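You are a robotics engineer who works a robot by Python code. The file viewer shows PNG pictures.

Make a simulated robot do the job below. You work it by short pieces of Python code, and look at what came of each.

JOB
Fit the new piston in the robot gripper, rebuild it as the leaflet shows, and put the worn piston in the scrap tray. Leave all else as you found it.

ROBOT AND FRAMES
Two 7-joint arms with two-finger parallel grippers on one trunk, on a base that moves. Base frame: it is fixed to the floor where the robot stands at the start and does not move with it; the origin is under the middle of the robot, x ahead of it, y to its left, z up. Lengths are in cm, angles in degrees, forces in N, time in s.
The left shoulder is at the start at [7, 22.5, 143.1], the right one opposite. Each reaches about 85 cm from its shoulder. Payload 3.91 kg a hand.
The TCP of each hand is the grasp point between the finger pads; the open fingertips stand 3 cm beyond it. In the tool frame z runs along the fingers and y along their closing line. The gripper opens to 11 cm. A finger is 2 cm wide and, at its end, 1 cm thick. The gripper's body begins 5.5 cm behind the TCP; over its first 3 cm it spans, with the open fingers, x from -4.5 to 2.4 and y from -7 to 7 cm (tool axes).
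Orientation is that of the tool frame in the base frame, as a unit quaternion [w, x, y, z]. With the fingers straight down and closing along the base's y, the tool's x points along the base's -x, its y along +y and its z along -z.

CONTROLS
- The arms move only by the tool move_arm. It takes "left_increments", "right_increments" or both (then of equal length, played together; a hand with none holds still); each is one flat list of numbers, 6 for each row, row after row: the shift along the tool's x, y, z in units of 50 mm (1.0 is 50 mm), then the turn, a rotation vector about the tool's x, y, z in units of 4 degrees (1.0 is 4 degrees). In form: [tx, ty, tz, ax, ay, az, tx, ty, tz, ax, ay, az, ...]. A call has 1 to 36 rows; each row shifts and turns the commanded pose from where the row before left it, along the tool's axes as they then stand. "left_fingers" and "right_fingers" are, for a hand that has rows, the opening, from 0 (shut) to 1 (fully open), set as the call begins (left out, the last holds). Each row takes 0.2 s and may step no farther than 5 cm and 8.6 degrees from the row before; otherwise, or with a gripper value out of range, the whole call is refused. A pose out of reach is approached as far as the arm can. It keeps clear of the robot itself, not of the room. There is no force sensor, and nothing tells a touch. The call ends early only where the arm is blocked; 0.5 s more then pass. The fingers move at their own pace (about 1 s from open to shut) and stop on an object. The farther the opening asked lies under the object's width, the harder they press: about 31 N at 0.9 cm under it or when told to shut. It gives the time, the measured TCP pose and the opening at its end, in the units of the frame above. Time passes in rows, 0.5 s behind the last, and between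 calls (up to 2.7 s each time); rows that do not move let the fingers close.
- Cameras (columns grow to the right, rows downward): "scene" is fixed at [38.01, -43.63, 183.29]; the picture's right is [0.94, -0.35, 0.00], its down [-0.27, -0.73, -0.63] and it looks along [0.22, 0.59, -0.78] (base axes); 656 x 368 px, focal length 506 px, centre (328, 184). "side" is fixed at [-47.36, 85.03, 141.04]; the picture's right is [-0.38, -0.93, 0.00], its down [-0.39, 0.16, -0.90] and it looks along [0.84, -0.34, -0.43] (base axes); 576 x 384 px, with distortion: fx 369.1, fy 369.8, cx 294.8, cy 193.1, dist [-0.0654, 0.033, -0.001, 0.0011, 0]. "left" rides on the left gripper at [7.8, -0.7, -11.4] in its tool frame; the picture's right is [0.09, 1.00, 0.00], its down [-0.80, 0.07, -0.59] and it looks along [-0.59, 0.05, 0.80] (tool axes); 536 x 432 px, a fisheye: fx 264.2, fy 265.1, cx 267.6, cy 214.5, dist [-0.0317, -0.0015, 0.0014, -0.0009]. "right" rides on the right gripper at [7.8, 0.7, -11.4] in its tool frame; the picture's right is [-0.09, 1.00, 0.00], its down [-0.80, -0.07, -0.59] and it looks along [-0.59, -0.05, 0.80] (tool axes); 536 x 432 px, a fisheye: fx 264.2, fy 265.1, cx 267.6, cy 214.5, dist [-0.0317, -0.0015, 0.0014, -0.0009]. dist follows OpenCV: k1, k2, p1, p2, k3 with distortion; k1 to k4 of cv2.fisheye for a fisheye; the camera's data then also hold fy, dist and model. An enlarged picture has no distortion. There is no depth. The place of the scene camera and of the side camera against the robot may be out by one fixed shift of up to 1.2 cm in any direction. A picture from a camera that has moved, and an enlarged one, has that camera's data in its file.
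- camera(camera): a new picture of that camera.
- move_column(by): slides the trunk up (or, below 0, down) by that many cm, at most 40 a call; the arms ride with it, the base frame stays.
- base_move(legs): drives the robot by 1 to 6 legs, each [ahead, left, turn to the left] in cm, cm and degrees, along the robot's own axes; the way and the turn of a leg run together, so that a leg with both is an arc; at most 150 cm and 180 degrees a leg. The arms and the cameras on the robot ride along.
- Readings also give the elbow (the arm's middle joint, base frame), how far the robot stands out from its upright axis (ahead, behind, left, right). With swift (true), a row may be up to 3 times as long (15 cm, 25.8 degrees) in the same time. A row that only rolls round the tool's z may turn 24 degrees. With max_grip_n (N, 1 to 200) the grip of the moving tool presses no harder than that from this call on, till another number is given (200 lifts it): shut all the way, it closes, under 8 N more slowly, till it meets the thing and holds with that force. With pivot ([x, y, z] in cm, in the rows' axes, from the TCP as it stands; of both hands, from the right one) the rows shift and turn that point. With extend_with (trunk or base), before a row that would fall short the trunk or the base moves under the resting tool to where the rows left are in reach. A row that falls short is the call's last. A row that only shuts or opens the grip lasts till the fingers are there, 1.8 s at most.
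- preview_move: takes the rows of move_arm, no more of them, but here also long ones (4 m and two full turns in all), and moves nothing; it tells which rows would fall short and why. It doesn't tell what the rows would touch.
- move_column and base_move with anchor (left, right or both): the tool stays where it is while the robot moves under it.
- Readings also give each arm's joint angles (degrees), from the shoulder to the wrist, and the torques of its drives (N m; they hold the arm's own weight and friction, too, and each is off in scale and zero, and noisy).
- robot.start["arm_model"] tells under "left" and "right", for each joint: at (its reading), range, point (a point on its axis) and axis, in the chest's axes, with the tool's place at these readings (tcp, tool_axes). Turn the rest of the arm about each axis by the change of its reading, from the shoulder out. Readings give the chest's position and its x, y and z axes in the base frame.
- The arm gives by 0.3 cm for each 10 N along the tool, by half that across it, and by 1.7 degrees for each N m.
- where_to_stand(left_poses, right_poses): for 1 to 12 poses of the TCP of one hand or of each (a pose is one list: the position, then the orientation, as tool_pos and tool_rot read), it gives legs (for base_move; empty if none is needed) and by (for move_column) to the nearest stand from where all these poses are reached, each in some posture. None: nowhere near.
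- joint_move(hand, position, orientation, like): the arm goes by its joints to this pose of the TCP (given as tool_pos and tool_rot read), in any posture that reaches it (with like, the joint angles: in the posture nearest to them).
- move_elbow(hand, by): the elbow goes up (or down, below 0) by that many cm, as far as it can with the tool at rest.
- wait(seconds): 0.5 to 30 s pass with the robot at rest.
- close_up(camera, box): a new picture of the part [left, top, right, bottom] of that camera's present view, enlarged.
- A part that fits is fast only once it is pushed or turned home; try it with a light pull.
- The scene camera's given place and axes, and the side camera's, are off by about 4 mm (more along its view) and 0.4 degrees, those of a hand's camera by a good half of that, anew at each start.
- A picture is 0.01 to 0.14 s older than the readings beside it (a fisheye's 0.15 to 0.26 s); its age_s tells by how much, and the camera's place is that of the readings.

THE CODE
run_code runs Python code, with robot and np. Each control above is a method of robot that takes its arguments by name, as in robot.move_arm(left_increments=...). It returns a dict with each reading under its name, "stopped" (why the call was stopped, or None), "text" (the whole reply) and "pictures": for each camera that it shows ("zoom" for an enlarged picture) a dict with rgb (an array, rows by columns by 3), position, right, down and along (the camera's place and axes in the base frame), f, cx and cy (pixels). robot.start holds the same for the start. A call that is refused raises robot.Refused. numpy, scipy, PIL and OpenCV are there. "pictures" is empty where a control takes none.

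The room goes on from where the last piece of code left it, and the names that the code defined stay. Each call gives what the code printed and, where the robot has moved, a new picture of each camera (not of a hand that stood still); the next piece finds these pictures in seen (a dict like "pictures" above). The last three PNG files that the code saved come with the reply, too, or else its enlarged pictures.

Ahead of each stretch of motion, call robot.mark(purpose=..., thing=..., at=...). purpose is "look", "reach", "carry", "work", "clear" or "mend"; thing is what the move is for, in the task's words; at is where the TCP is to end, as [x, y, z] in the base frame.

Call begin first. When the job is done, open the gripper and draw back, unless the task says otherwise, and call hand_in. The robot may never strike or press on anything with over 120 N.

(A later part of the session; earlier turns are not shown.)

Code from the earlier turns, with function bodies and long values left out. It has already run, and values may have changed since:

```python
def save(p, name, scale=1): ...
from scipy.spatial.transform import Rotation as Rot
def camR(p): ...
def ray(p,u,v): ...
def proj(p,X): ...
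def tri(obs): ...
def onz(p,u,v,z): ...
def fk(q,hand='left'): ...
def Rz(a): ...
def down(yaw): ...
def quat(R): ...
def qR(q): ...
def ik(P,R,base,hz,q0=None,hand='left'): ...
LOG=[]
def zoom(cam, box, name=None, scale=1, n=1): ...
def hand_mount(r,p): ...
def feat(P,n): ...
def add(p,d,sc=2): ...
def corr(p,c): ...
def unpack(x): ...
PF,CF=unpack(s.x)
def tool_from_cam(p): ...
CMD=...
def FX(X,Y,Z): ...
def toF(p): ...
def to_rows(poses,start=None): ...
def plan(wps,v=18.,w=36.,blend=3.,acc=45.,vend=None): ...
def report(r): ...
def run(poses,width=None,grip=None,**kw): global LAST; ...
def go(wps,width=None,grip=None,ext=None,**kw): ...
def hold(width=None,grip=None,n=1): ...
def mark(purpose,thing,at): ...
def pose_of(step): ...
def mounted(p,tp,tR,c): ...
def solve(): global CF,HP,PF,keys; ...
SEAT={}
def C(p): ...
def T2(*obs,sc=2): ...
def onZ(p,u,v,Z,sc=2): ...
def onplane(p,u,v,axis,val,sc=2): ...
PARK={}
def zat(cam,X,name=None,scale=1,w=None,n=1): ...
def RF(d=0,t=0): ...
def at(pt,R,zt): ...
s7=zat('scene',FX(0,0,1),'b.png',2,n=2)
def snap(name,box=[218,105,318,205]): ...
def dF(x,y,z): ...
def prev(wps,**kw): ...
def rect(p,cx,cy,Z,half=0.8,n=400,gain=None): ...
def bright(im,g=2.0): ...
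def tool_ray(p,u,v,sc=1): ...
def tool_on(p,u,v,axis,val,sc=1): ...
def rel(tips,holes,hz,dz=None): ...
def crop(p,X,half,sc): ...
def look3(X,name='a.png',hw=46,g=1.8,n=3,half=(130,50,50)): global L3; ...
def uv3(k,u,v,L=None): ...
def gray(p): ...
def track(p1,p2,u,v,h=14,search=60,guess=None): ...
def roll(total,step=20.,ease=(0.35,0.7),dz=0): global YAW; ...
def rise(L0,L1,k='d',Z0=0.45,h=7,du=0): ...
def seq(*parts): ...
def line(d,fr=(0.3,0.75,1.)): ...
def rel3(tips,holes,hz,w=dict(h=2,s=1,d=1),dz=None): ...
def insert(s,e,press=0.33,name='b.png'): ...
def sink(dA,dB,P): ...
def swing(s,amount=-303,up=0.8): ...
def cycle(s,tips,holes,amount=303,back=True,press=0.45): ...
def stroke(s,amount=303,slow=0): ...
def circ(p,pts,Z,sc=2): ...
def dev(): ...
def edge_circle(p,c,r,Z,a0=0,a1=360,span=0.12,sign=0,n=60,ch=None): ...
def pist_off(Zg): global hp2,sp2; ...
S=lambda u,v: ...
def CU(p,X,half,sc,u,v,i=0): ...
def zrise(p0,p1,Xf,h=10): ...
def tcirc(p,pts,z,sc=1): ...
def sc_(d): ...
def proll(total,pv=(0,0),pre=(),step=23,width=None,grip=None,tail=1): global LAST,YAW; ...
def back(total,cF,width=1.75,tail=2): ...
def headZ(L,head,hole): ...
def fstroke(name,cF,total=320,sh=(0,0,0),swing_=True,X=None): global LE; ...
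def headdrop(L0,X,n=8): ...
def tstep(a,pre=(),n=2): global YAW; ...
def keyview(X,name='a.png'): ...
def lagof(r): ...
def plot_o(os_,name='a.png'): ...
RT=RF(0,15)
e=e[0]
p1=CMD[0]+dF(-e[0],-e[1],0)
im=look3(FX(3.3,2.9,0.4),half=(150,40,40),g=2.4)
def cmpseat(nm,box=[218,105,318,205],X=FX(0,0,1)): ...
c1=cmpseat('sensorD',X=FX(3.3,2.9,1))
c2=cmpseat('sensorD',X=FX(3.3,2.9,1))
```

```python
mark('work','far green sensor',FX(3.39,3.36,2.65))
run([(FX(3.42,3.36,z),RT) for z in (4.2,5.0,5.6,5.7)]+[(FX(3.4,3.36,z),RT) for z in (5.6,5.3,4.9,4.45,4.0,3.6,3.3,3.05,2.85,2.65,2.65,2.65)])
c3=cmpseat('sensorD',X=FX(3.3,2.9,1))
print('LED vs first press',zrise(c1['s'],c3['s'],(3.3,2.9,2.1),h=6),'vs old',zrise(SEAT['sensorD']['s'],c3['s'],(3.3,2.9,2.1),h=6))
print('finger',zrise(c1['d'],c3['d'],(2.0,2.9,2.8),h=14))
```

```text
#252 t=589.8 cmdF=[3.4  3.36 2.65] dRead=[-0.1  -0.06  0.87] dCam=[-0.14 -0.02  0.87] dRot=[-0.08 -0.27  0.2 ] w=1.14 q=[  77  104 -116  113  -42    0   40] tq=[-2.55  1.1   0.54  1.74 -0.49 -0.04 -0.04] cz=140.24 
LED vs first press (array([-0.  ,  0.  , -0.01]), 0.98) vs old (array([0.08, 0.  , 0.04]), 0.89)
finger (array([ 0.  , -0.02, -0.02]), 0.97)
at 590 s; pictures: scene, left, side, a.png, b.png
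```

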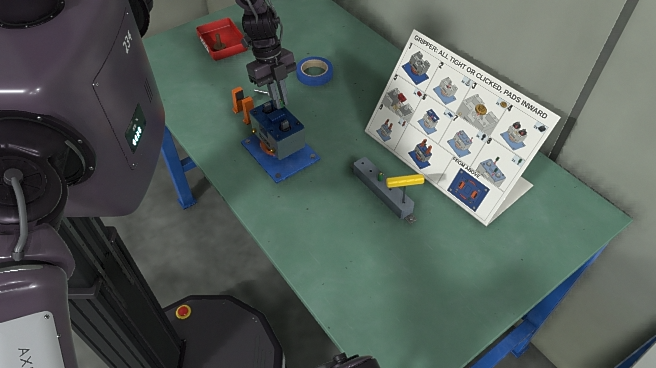

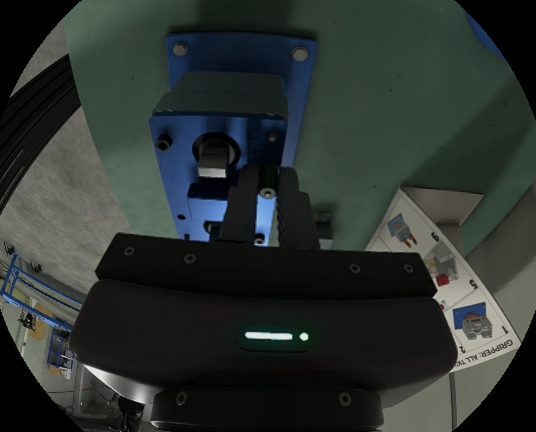

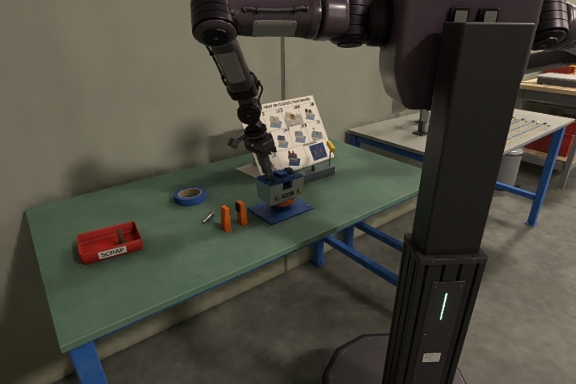

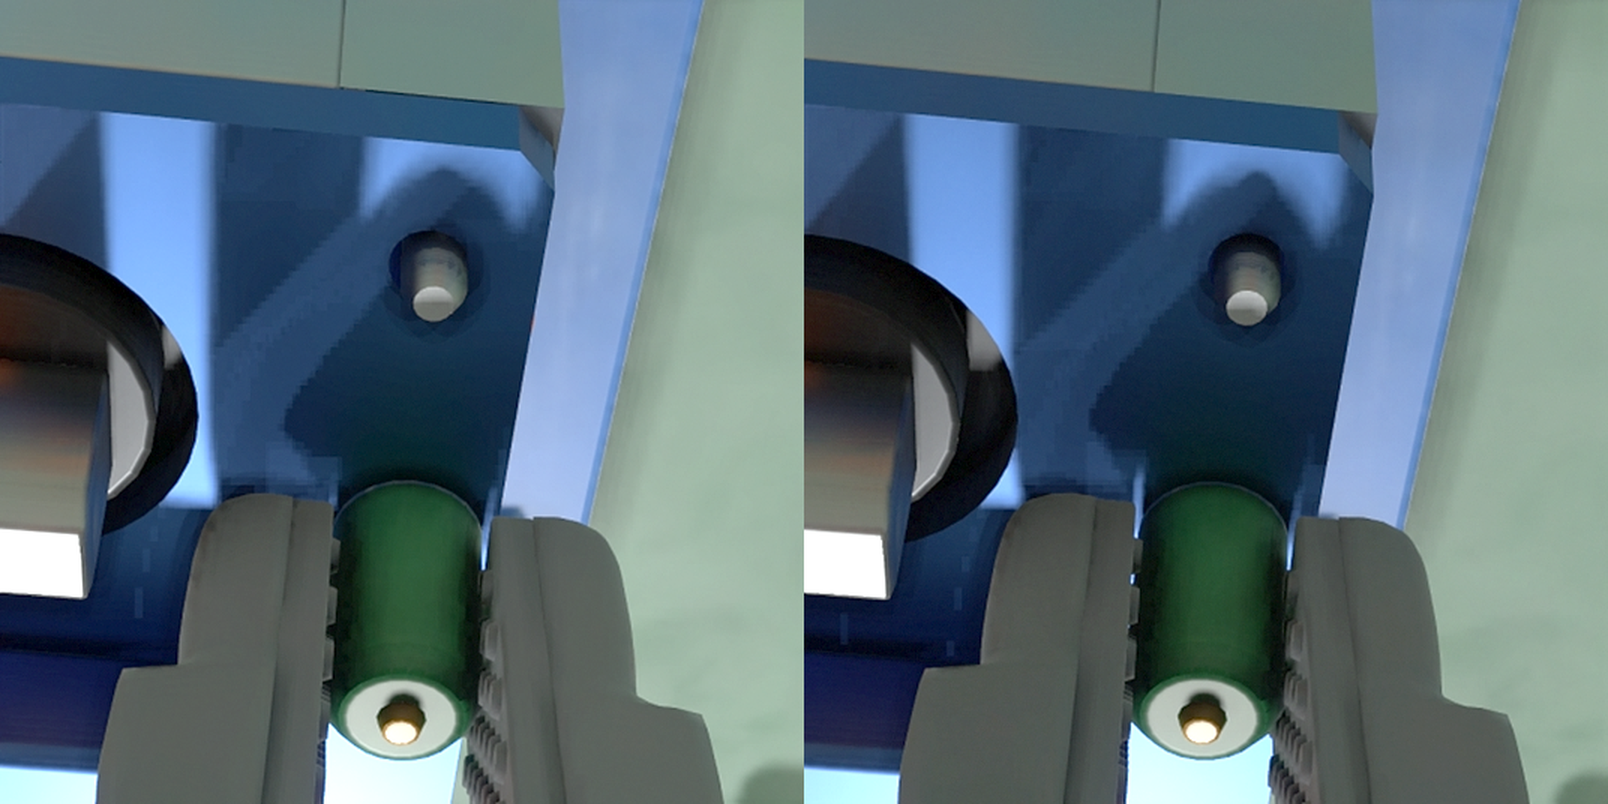

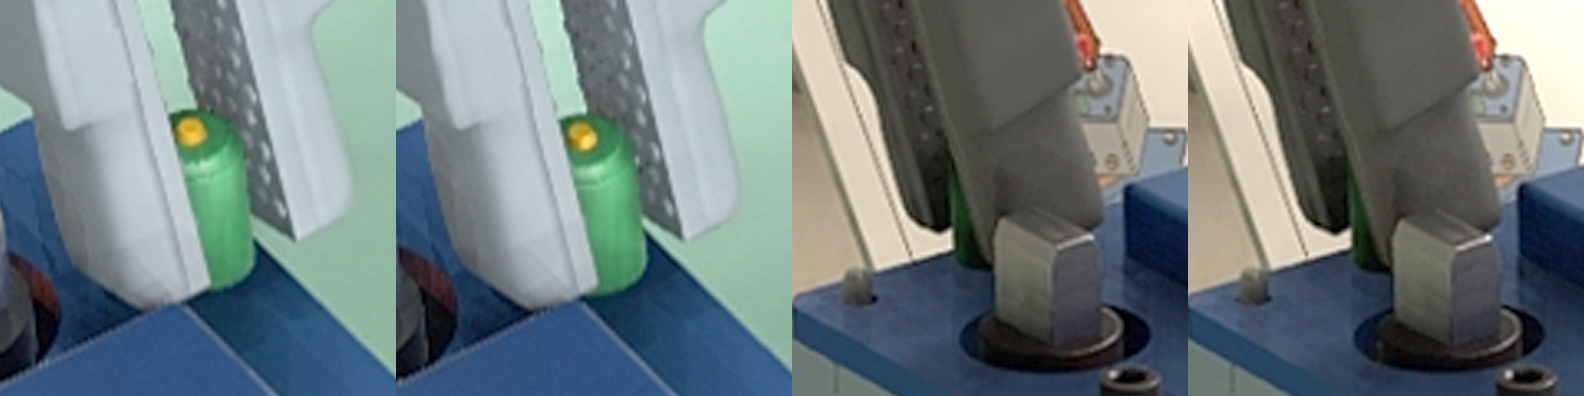

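```python
cands={n_:v for n_,v in globals().items() if isinstance(v,dict) and 'rgb' in v and v.get('cam') in ('scene','side') and v.get('step',999)<14}
print({n_:(v['cam'],v['step'],round(v['f'])) for n_,v in cands.items()})
refs=[v for n_,v in cands.items() if v['cam']=='scene' and v['f']>2500]+[SEAT['fingerR']['s']]
ims=[bright(crop(q,FX(3.3,2.9,1),50,4),1.8) for q in refs[:3]+[c3['s']]]
save(np.hstack(ims),'a.png')
for q in refs:
    try: print(q['step'],q['f'],zrise(q,c3['s'],(3.3,2.9,2.1),h=6))
    except Exception as ex: print(ex)
```

```text
{'s0': ('side', 0, 2209), 's1': ('scene', 1, 3042), 'd3': ('side', 4, 2209), 'd4': ('side', 5, 2189), 's4': ('scene', 5, 3042), 's7': ('scene', 12, 3042)}
1 3042.5 (array([ 0.02,  0.  , -0.03]), 0.7)
5 3042.5 (array([ 0.03,  0.  , -0.02]), 0.73)
12 3042.5 (array([ 0.03,  0.  , -0.02]), 0.82)
8 3042.5 (array([-0.16,  0.  ,  0.66]), 0.43)
at 590 s; pictures: a.png
```

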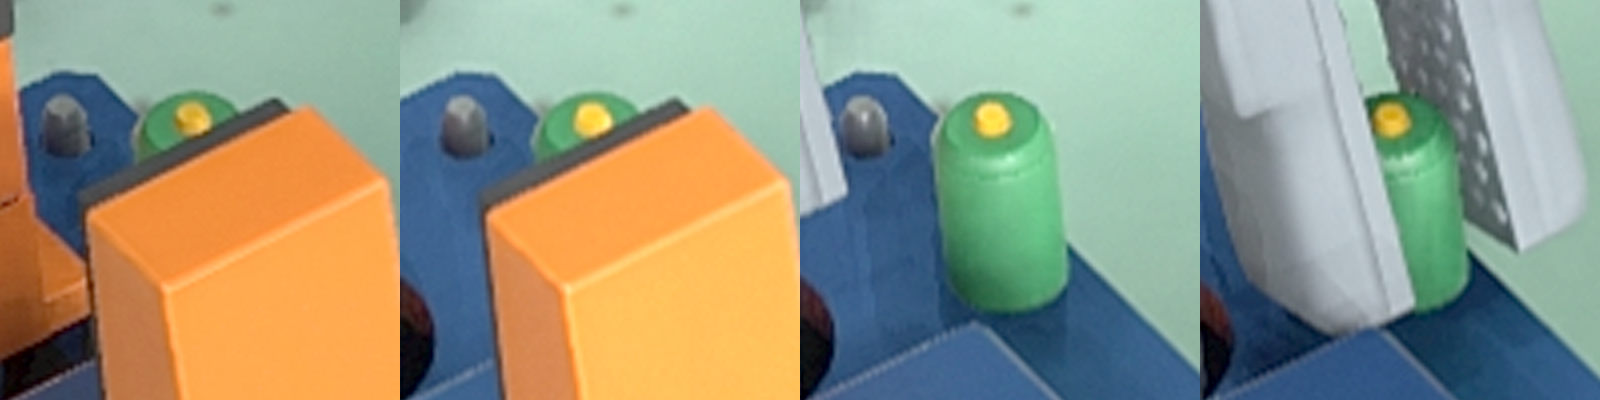

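```python
mark('work','far green sensor',FX(3.43,3.36,3.47))
run([(FX(3.43,3.36,z),RT) for z in (2.9,3.15,3.33,3.42,3.47,3.47,3.47)])
c4=cmpseat('sensorD',X=FX(3.3,2.9,1))
print('LED rise',zrise(c3['s'],c4['s'],(3.3,2.9,2.1),h=6))
print('finger rise',zrise(c3['d'],c4['d'],(2.0,2.9,2.8),h=14))
```

```text
#253 t=591.3 cmdF=[3.43 3.36 3.47] dRead=[-0.11 -0.06  0.05] dCam=[-0.11 -0.09  0.15] dRot=[ 0.   -0.02  0.09] w=1.14 q=[  77  105 -116  113  -43    0   40] tq=[ 1.54  2.96  5.58  2.71  0.24  0.44 -0.04] cz=140.06 
LED rise (array([ 0.02,  0.  , -0.  ]), 0.97)
finger rise (array([-0.  ,  0.01,  0.02]), 0.98)
at 591 s; pictures: scene, side, a.png, b.png
```

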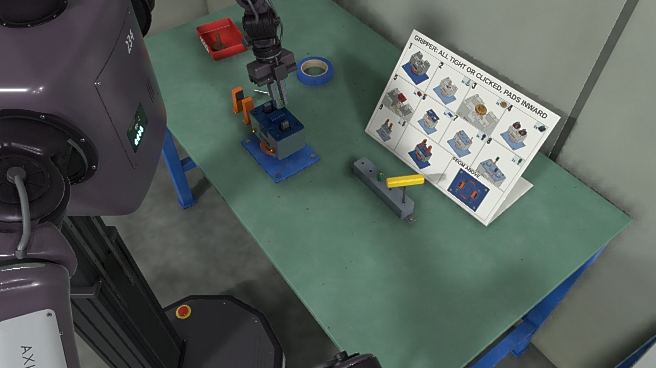

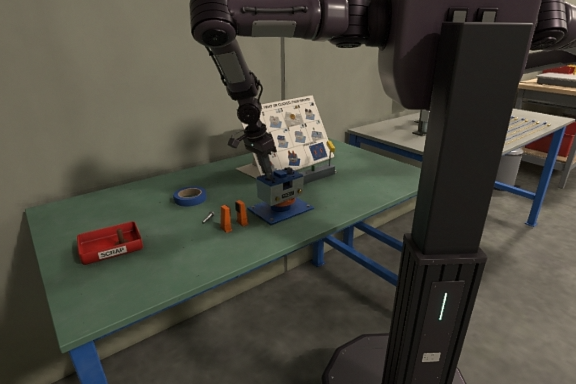

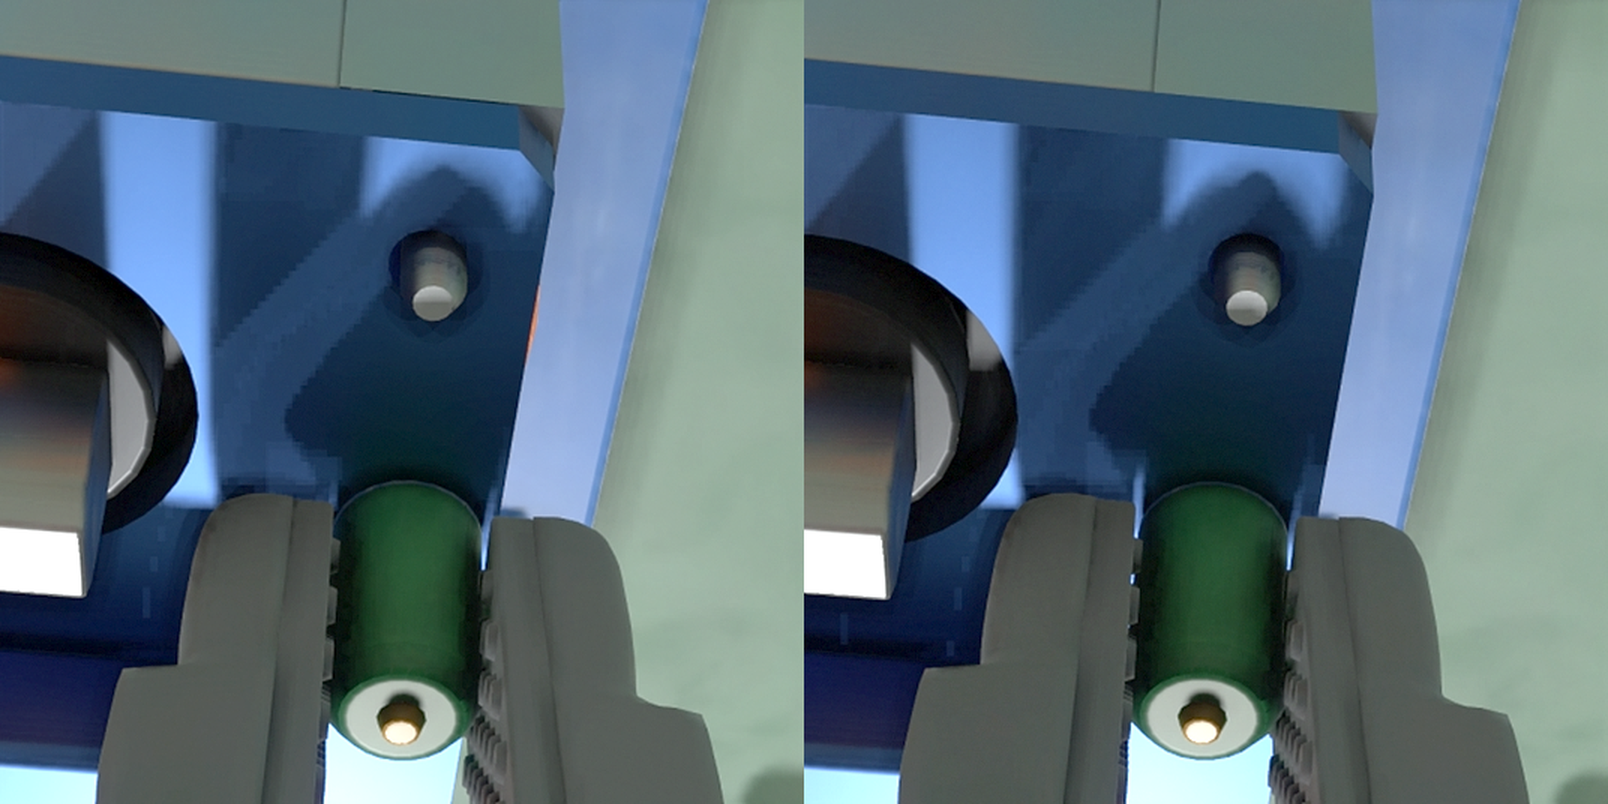

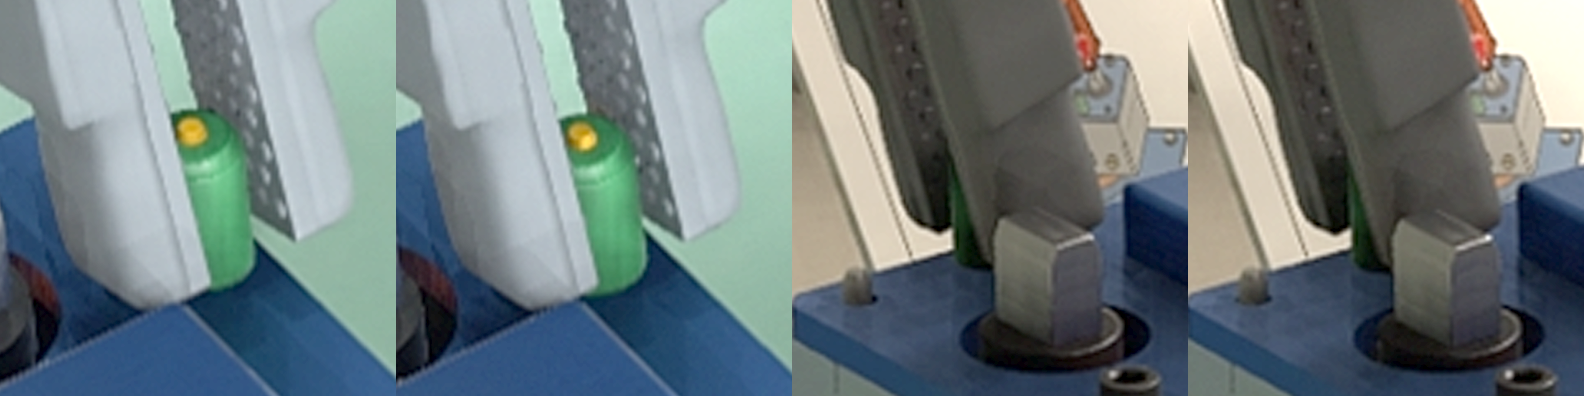

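```python
mark('work','far green sensor',FX(3.43,3.36,3.57))
run([(FX(3.43,3.36,z),RT) for z in (3.53,3.57,3.57,3.57)])
c5=cmpseat('sensorD',X=FX(3.3,2.9,1))
print('LED rise',zrise(c3['s'],c5['s'],(3.3,2.9,2.1),h=6))
print('finger rise',zrise(c3['d'],c5['d'],(2.0,2.9,2.8),h=14))
```

```text
#254 t=592.2 cmdF=[3.43 3.36 3.57] dRead=[-0.11 -0.06 -0.05] dCam=[-0.11 -0.08  0.06] dRot=[-0.03  0.06  0.06] w=1.14 q=[  77  105 -116  113  -43    0   40] tq=[ 2.44  3.48  6.58  1.29  0.42  0.09 -0.02] cz=140.06 
LED rise (array([ 0.03,  0.  , -0.  ]), 0.96)
finger rise (array([0.  , 0.02, 0.03]), 0.97)
at 592 s; pictures: scene, side, a.png, b.png
```

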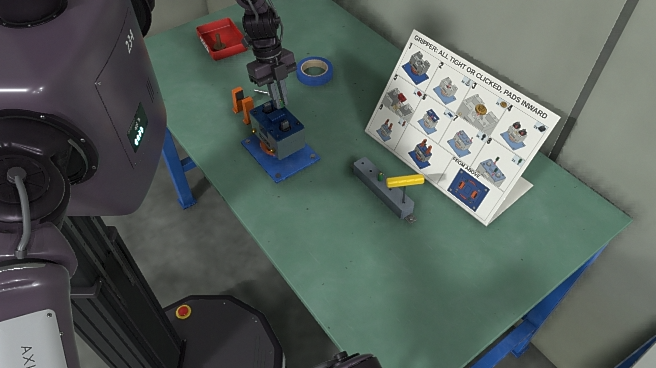

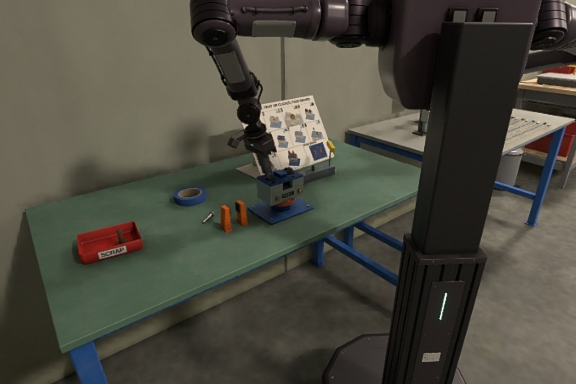

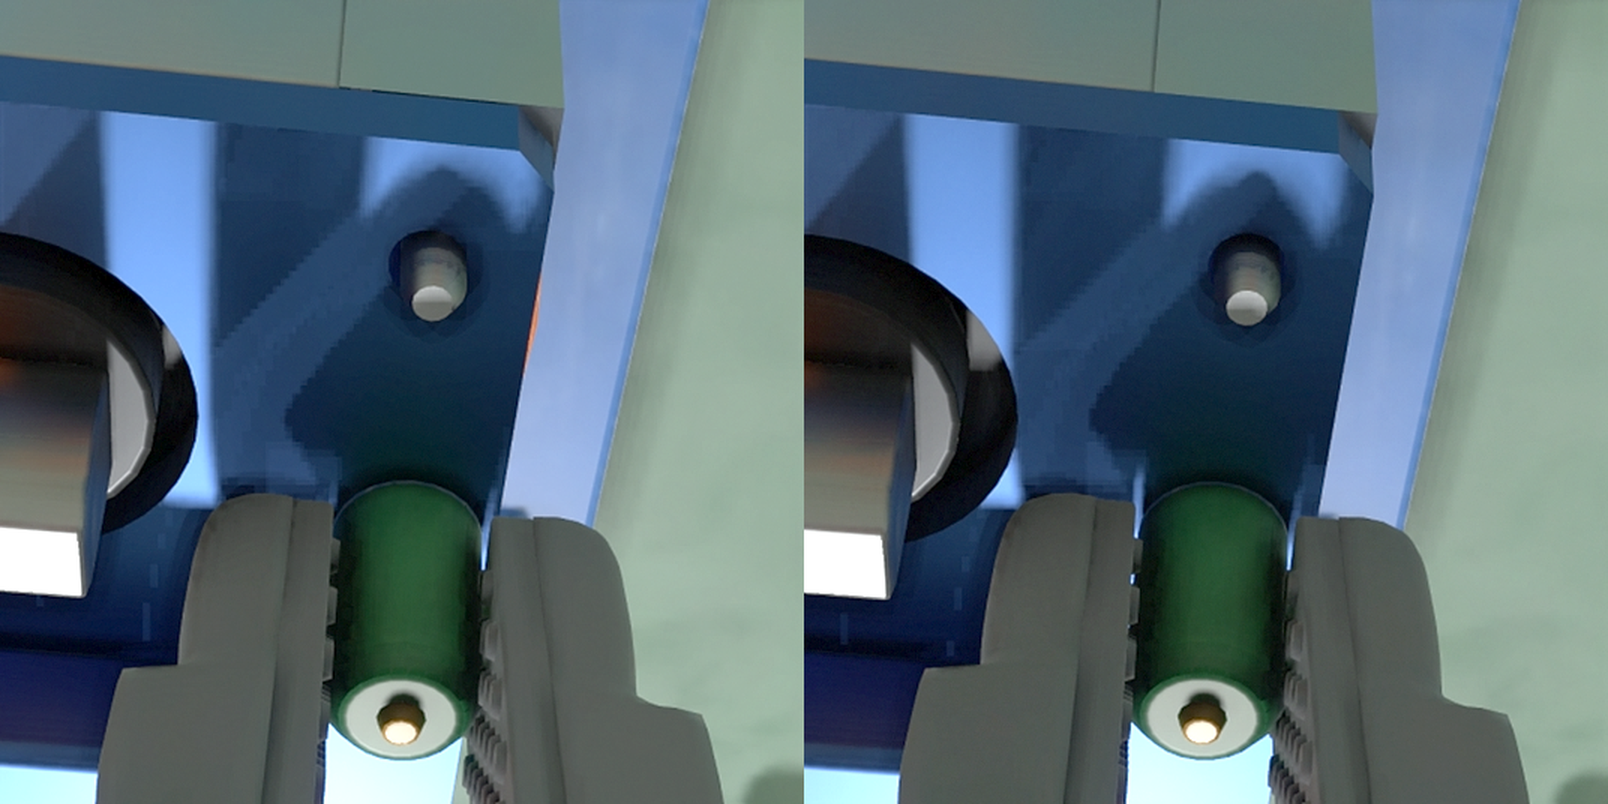

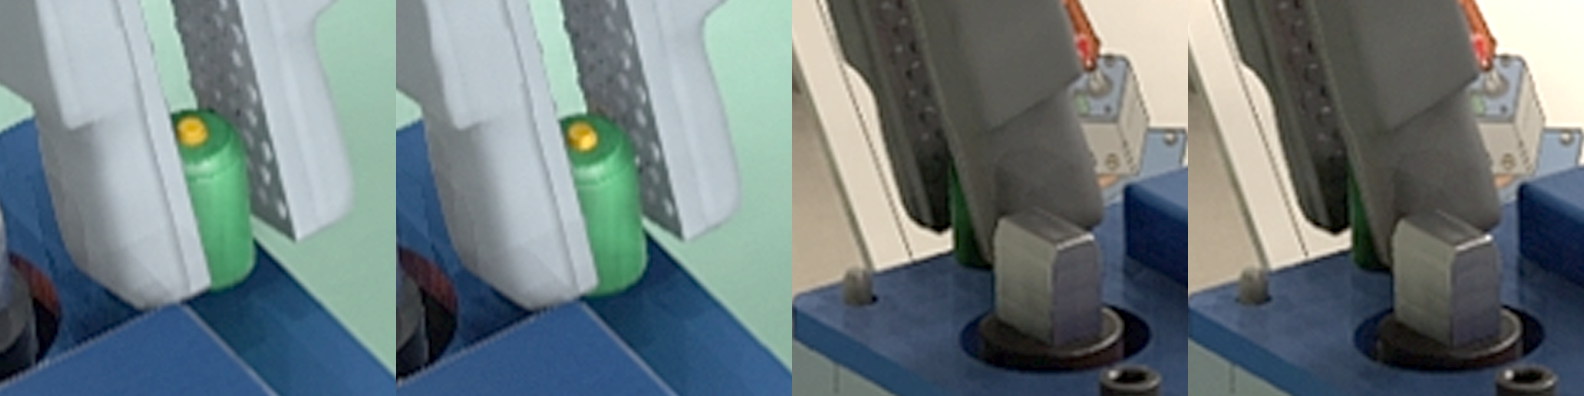

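```python
mark('clear','far green sensor',CMD[0]+[0,0,3.6])
hold(2.2,n=1)
go([(CMD[0]+dF(0,0.3,3.5),RT)],v=14)
sk=zat('scene',FX(13,-34.6,-3),n=3); dk=zat('side',FX(13,-33,-3),n=3)
save(bright(sk['rgb'],1.0),'a.png',2); save(bright(dk['rgb'],1.5),'b.png',2)
ss=zat('scene',FX(0,0,1),n=3); print('LED vs untouched',zrise(s7,ss,(3.3,2.9,2.1),h=6))
```

```text
#255 t=593.2 cmdF=[3.43 3.36 3.57] dRead=[-0.08 -0.1   0.06] dCam=[-0.16 -0.09  0.19] dRot=[0.11 0.12 0.  ] w=2.15 q=[  77  105 -116  113  -43    0   40] tq=[ 1.58  3.2   5.53  1.72  0.34  0.13 -0.03] cz=140.06 
#256 t=594.3 cmdF=[3.43 3.66 7.07] dRead=[-0.18 -0.02  0.28] dCam=[-0.19 -0.11  0.05] dRot=[0.14 0.08 0.1 ] w=2.15 q=[  78  109 -109  117  -50    2   40] tq=[1.12 3.4  6.36 1.69 0.31 0.17 0.03] cz=140.06 
LED vs untouched (array([ 0.01,  0.  , -0.01]), 0.99)
at 594 s; pictures: scene, left, side, a.png, b.png
```

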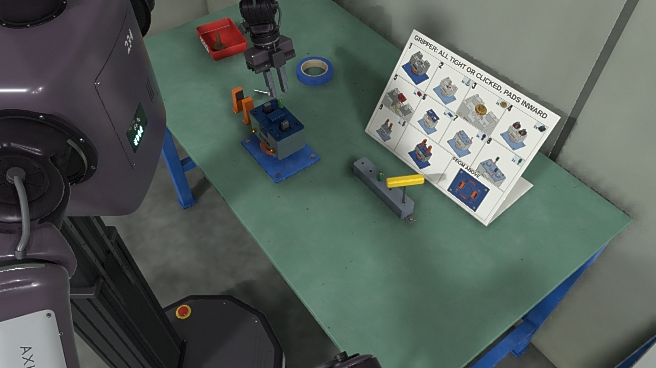

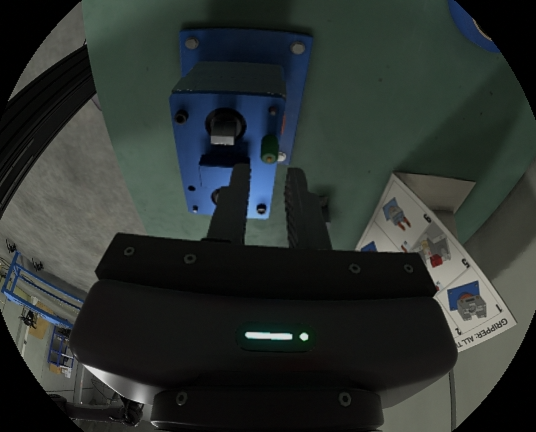

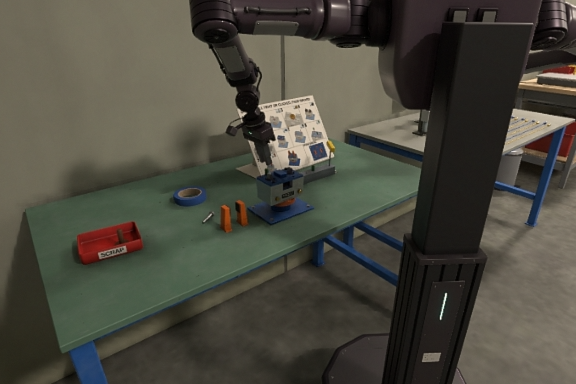

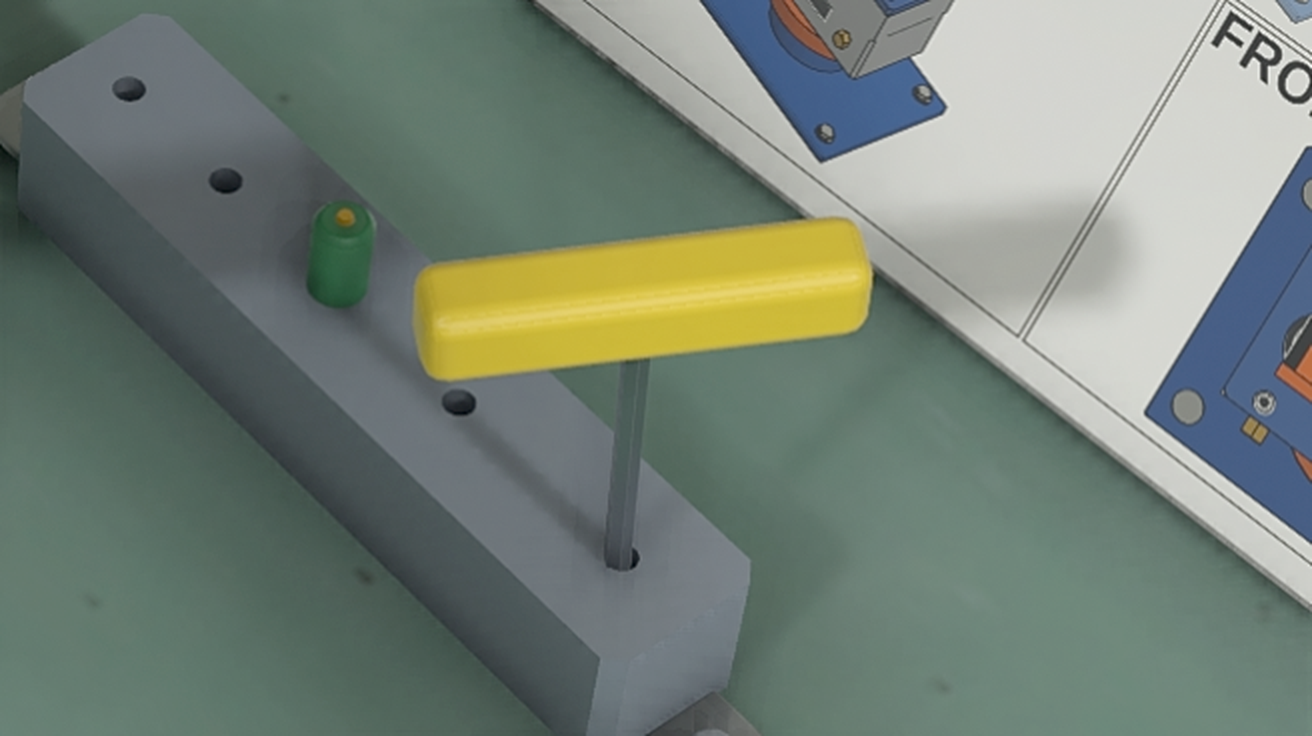

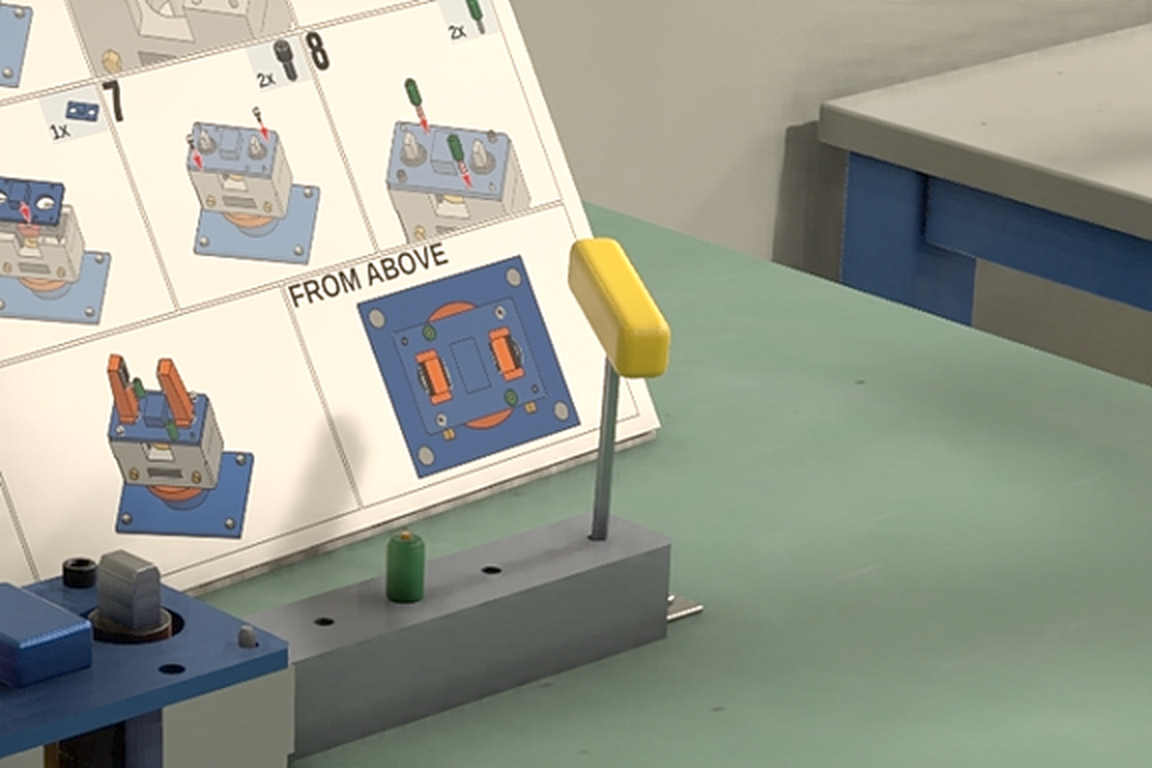

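```python
kc,er=T2((sk,643,298),(dk,619,308)); print(kc,er)
assert abs(kc[0]-12.96)<0.9 and abs(kc[1]+34.64)<0.9
p=FX(kc[0]+0.12,kc[1]+0.08,-1.3); R=RF(-29)
mark('mend','hex key',p)
poses=plan([(FX(8.5,-17,7),RF(-14,6)),(p+[0,0,7.0],R),(p+[0,0,3.5],R,12),(p,R,9)],blend=[4,2,0.5],v=22,w=40)
print(np.round([np.r_[toF(a[0]),np.degrees(Rot.from_matrix(a[1]@RF().T).as_rotvec())] for a in poses],1))
run(poses+[poses[-1]]*2,width=10.6); YAW=-29
h=zoom('left',[158,70,378,290],n=2)
save(np.hstack([bright(h['rgb'],1.6),bright(PARK['key_h']['rgb'],1.6)]),'a.png',1.5)
```

```text
[ 12.33 -34.51  -0.39] [0.06, 0.06]
[[  3.6   2.8   7.1 -14.   -4.2  -0.6]
 [  4.3   0.2   7.1 -13.   -3.8  -2.3]
 [  5.3  -3.8   7.  -11.3  -3.1  -5.1]
 [  6.3  -8.    7.   -9.6  -2.4  -7.9]
 [  7.3 -12.3   7.   -7.9  -1.8 -10.8]
 [  8.4 -16.5   6.9  -6.1  -1.1 -13.6]
 [  9.3 -20.7   6.7  -4.7  -0.8 -17.2]
 [ 10.3 -25.    6.4  -3.2  -0.6 -20.9]
 [ 11.3 -29.2   6.1  -1.8  -0.3 -24.5]
 [ 12.1 -32.7   5.8  -0.6  -0.1 -27.5]
 [ 12.4 -34.3   4.8   0.    0.  -29. ]
 [ 12.4 -34.4   2.6   0.    0.  -29. ]
 [ 12.4 -34.4   0.8   0.    0.  -29. ]
 [ 12.4 -34.4  -0.8   0.    0.  -29. ]
 [ 12.4 -34.4  -1.3   0.    0.  -29. ]]
#257 t=598.6 cmdF=[ 12.45 -34.43  -1.3 ] dRead=[-0.11 -0.02  0.15] dCam=[-0.03 -0.09  0.13] dRot=[-0.06  0.05 -0.03] w=10.61 q=[  76   20 -108   53  -64    2   43] tq=[19.03  1.48  5.34 -0.11  0.06 -0.18  0.02] cz=139.82
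at 599 s; pictures: scene, left, side, a.png
```

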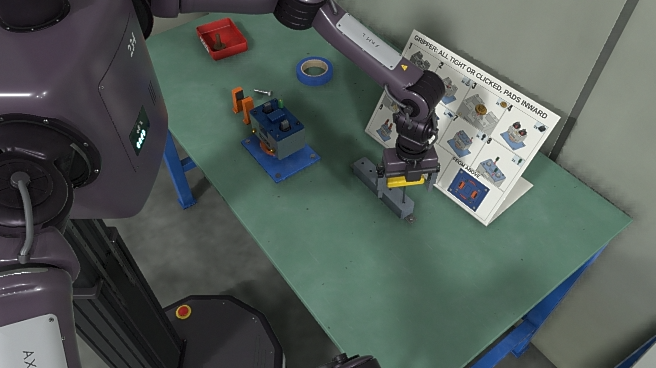

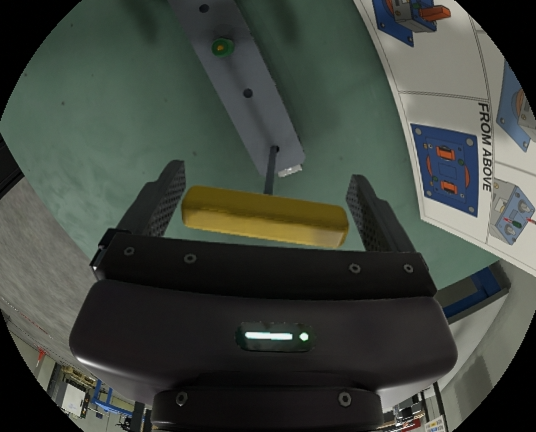

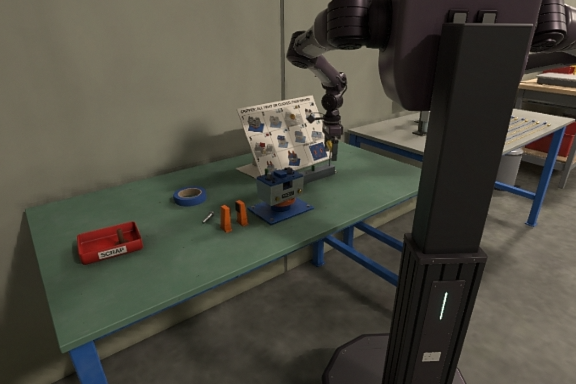

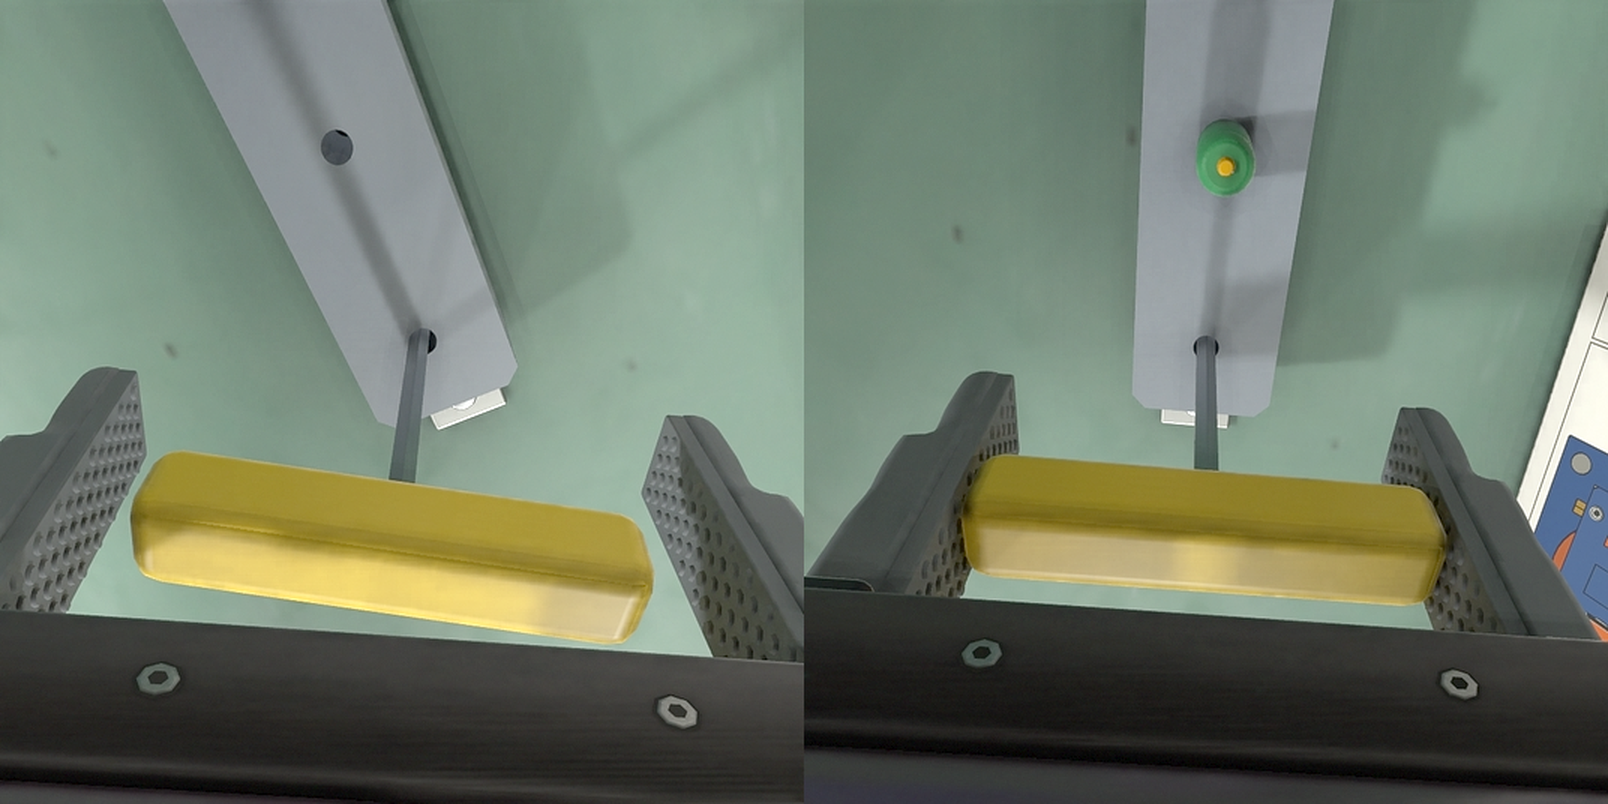

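```python
p1=FX(13.0,-34.6,-1.3)
mark('mend','hex key',p1)
r=run([(CMD[0]+(p1-CMD[0])*f,CMD[1]) for f in (0.4,0.85,1,1,1)],width=0); assert 8.2<r['left_grip_width']<8.7
go([(FX(13.03,-34.58,-1.3),RF(1))],w=36); YAW=1
hold(10.4,n=2)
h=zoom('left',[158,70,378,290],n=2)
mark('clear','hex key',CMD[0]+[0,0,5.3])
go([(CMD[0]+[0,0,5.3],RF())],v=14); YAW=0
h2=zoom('left',[158,70,378,290],n=2)
save(np.hstack([bright(h['rgb'],1.6),bright(h2['rgb'],1.6)]),'a.png',1.5)
sk=zat('scene',FX(13,-34.6,-3),n=3); save(bright(sk['rgb'],1.0),'b.png',2)
```

```text
#258 t=599.9 cmdF=[ 13.  -34.6  -1.3] dRead=[-0.22  0.03  0.3 ] dCam=[-0.23  0.03  0.18] dRot=[0.16 0.16 0.04] w=8.43 q=[  76   19 -108   50  -64    3   42] tq=[19.82  0.66  4.89 -1.01  0.29 -0.49  0.05] cz=139.82 
#259 t=601.6 cmdF=[ 13.03 -34.58  -1.3 ] dRead=[-0.09 -0.12  0.23] dCam=[-0.22 -0.03  0.27] dRot=[-0.05  0.57  0.22] w=8.43 q=[  73   20 -102   48  -66    0   68] tq=[19.35  2.52  4.52 -0.83  0.02 -0.82  0.01] cz=139.84 
#260 t=602.6 cmdF=[ 13.03 -34.58  -1.3 ] dRead=[-0.03  0.05  0.25] dCam=[-0.05 -0.05  0.22] dRot=[ 0.17 -0.12  0.28] w=10.42 q=[  73   20 -102   49  -66   -1   68] tq=[18.87  0.62  4.8   0.69  0.03 -0.11 -0.02] cz=139.79 
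#261 t=603.9 cmdF=[ 13.03 -34.58   4.  ] dRead=[-0.27  0.03  0.17] dCam=[-0.01  0.03  0.28] dRot=[ 0.25 -0.25  0.38] w=10.42 q=[ 78  24 -99  58 -72  -2  71] tq=[18.93  0.61  5.92  0.62 -0.06 -0.04 -0.01] cz=139.79
at 604 s; pictures: scene, left, side, a.png, b.png
```

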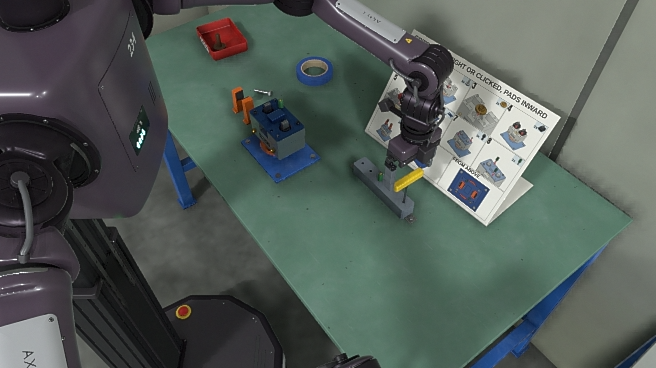

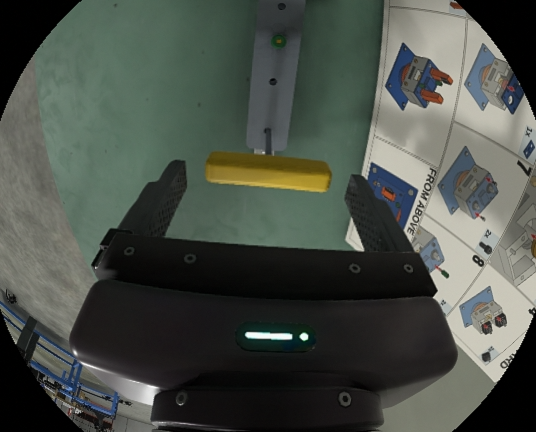

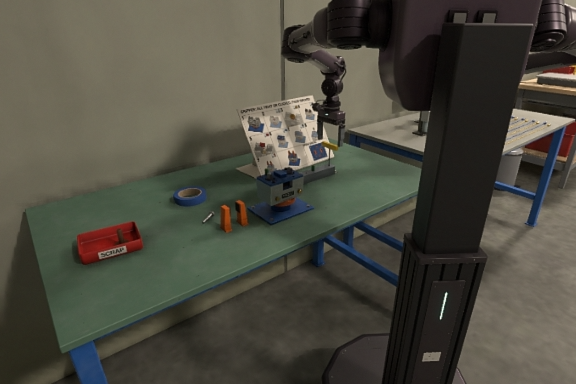

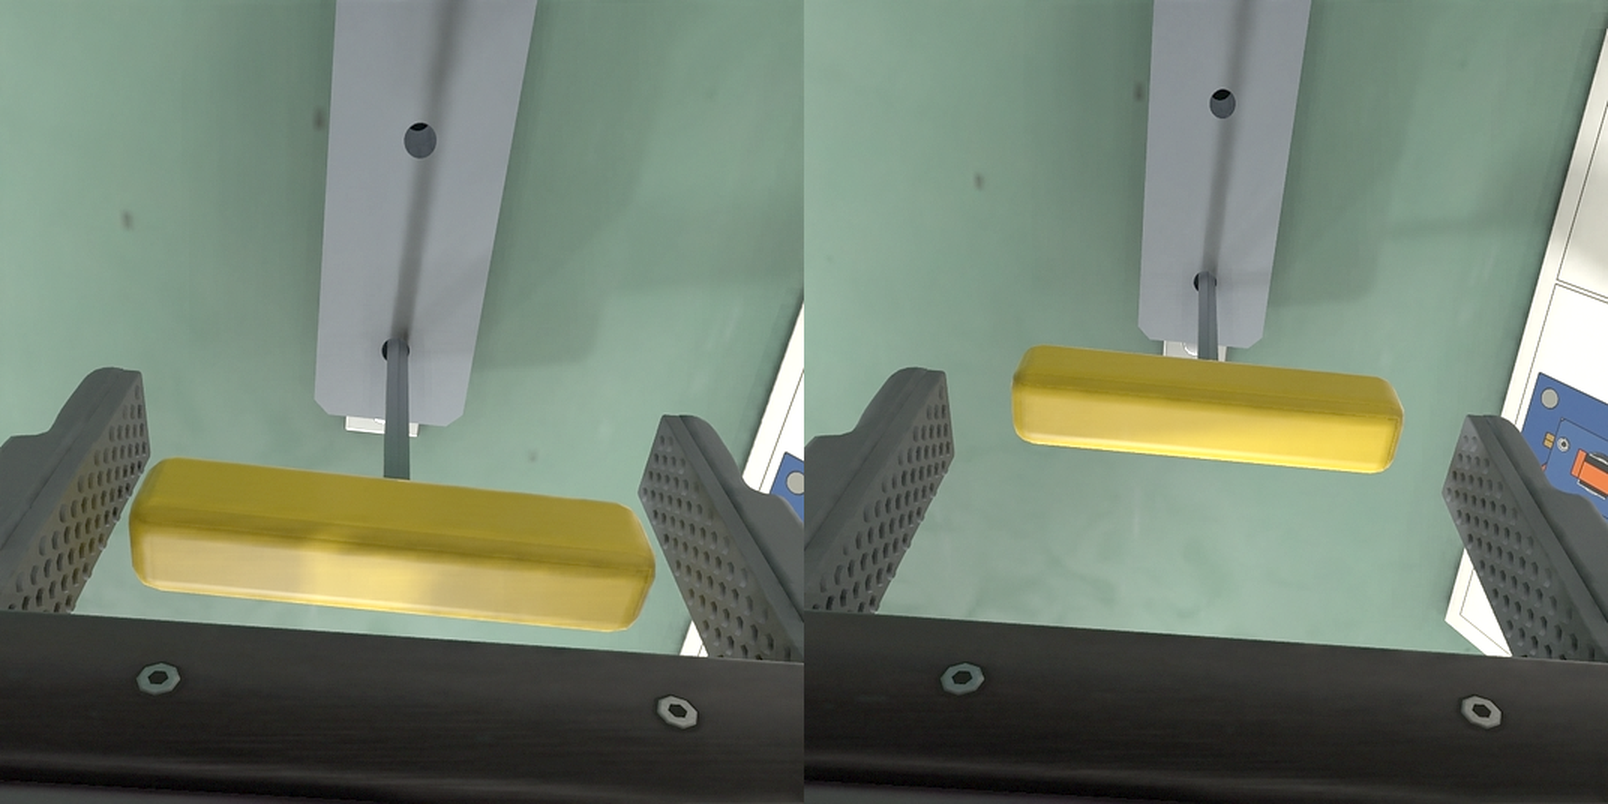

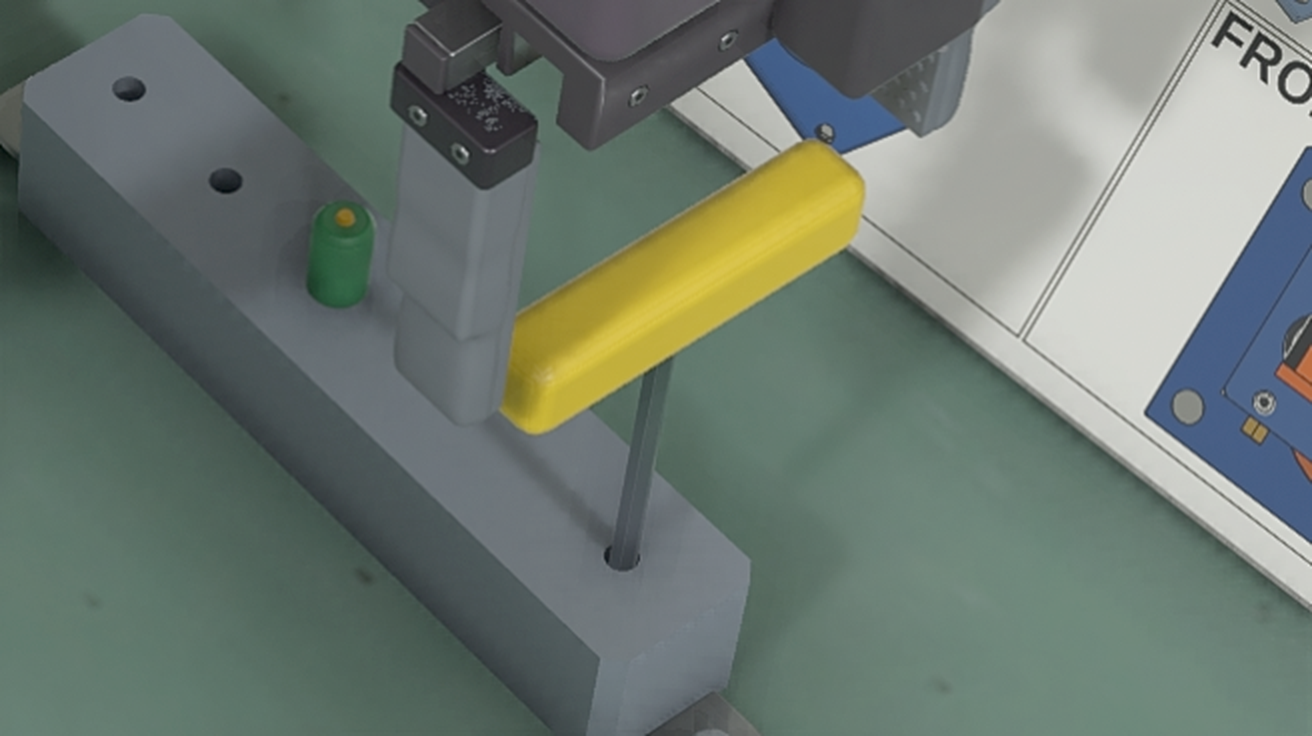

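```python
pC=PARK['sensorC'][0].copy(); RT=RF(0,15); print(toF(pC),np.degrees(Rot.from_matrix(PARK['sensorC'][1]@RT.T).as_rotvec()))
mark('reach','near green sensor',pC)
hov=pC+dF(0.04,-0.05,2.2)
poses=plan([(FX(13.05,-25.6,4.9),RF(0,8)),(hov,RT,10)],blend=[3],v=14)
chk=np.round([np.r_[toF(a[0]),np.degrees(Rot.from_matrix(a[1]@RF().T).as_rotvec())] for a in poses],1); print(chk); assert np.abs(chk[:,5]).max()<1
run(poses+[poses[-1]]*2,width=2.4)
h=zoom('left',[218,105,318,205],n=3); save(np.hstack([bright(h['rgb'],1.6),bright(SEAT['sensorC']['h']['rgb'],1.6)]),'b.png',1.5)
```

```text
[ 13.01 -25.11  -5.33] [-0.  0.  0.]
[[ 13.  -33.8   4.1  -0.6  -0.2  -0. ]
 [ 13.  -31.7   4.3  -2.5  -0.7  -0. ]
 [ 13.  -29.2   4.5  -4.6  -1.4  -0. ]
 [ 13.  -27.    4.5  -6.7  -2.    0. ]
 [ 13.  -25.9   3.6  -8.4  -2.5   0. ]
 [ 13.1 -25.5   2.2  -9.9  -3.    0. ]
 [ 13.1 -25.4   0.4 -11.4  -3.4   0. ]
 [ 13.1 -25.3  -1.4 -12.9  -3.9   0. ]
 [ 13.1 -25.2  -2.7 -14.   -4.2   0. ]
 [ 13.1 -25.2  -3.1 -14.4  -4.3   0. ]]
#262 t=606.7 cmdF=[ 13.05 -25.16  -3.13] dRead=[-0.17  0.06  0.18] dCam=[-0.1   0.03  0.15] dRot=[ 0.04 -0.12  0.22] w=2.44 q=[ 66  49 -98  77 -47  -3  62] tq=[14.37  3.92  5.99  1.72  0.42  0.01 -0.03] cz=139.88
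at 607 s; pictures: scene, left, side, b.png
```

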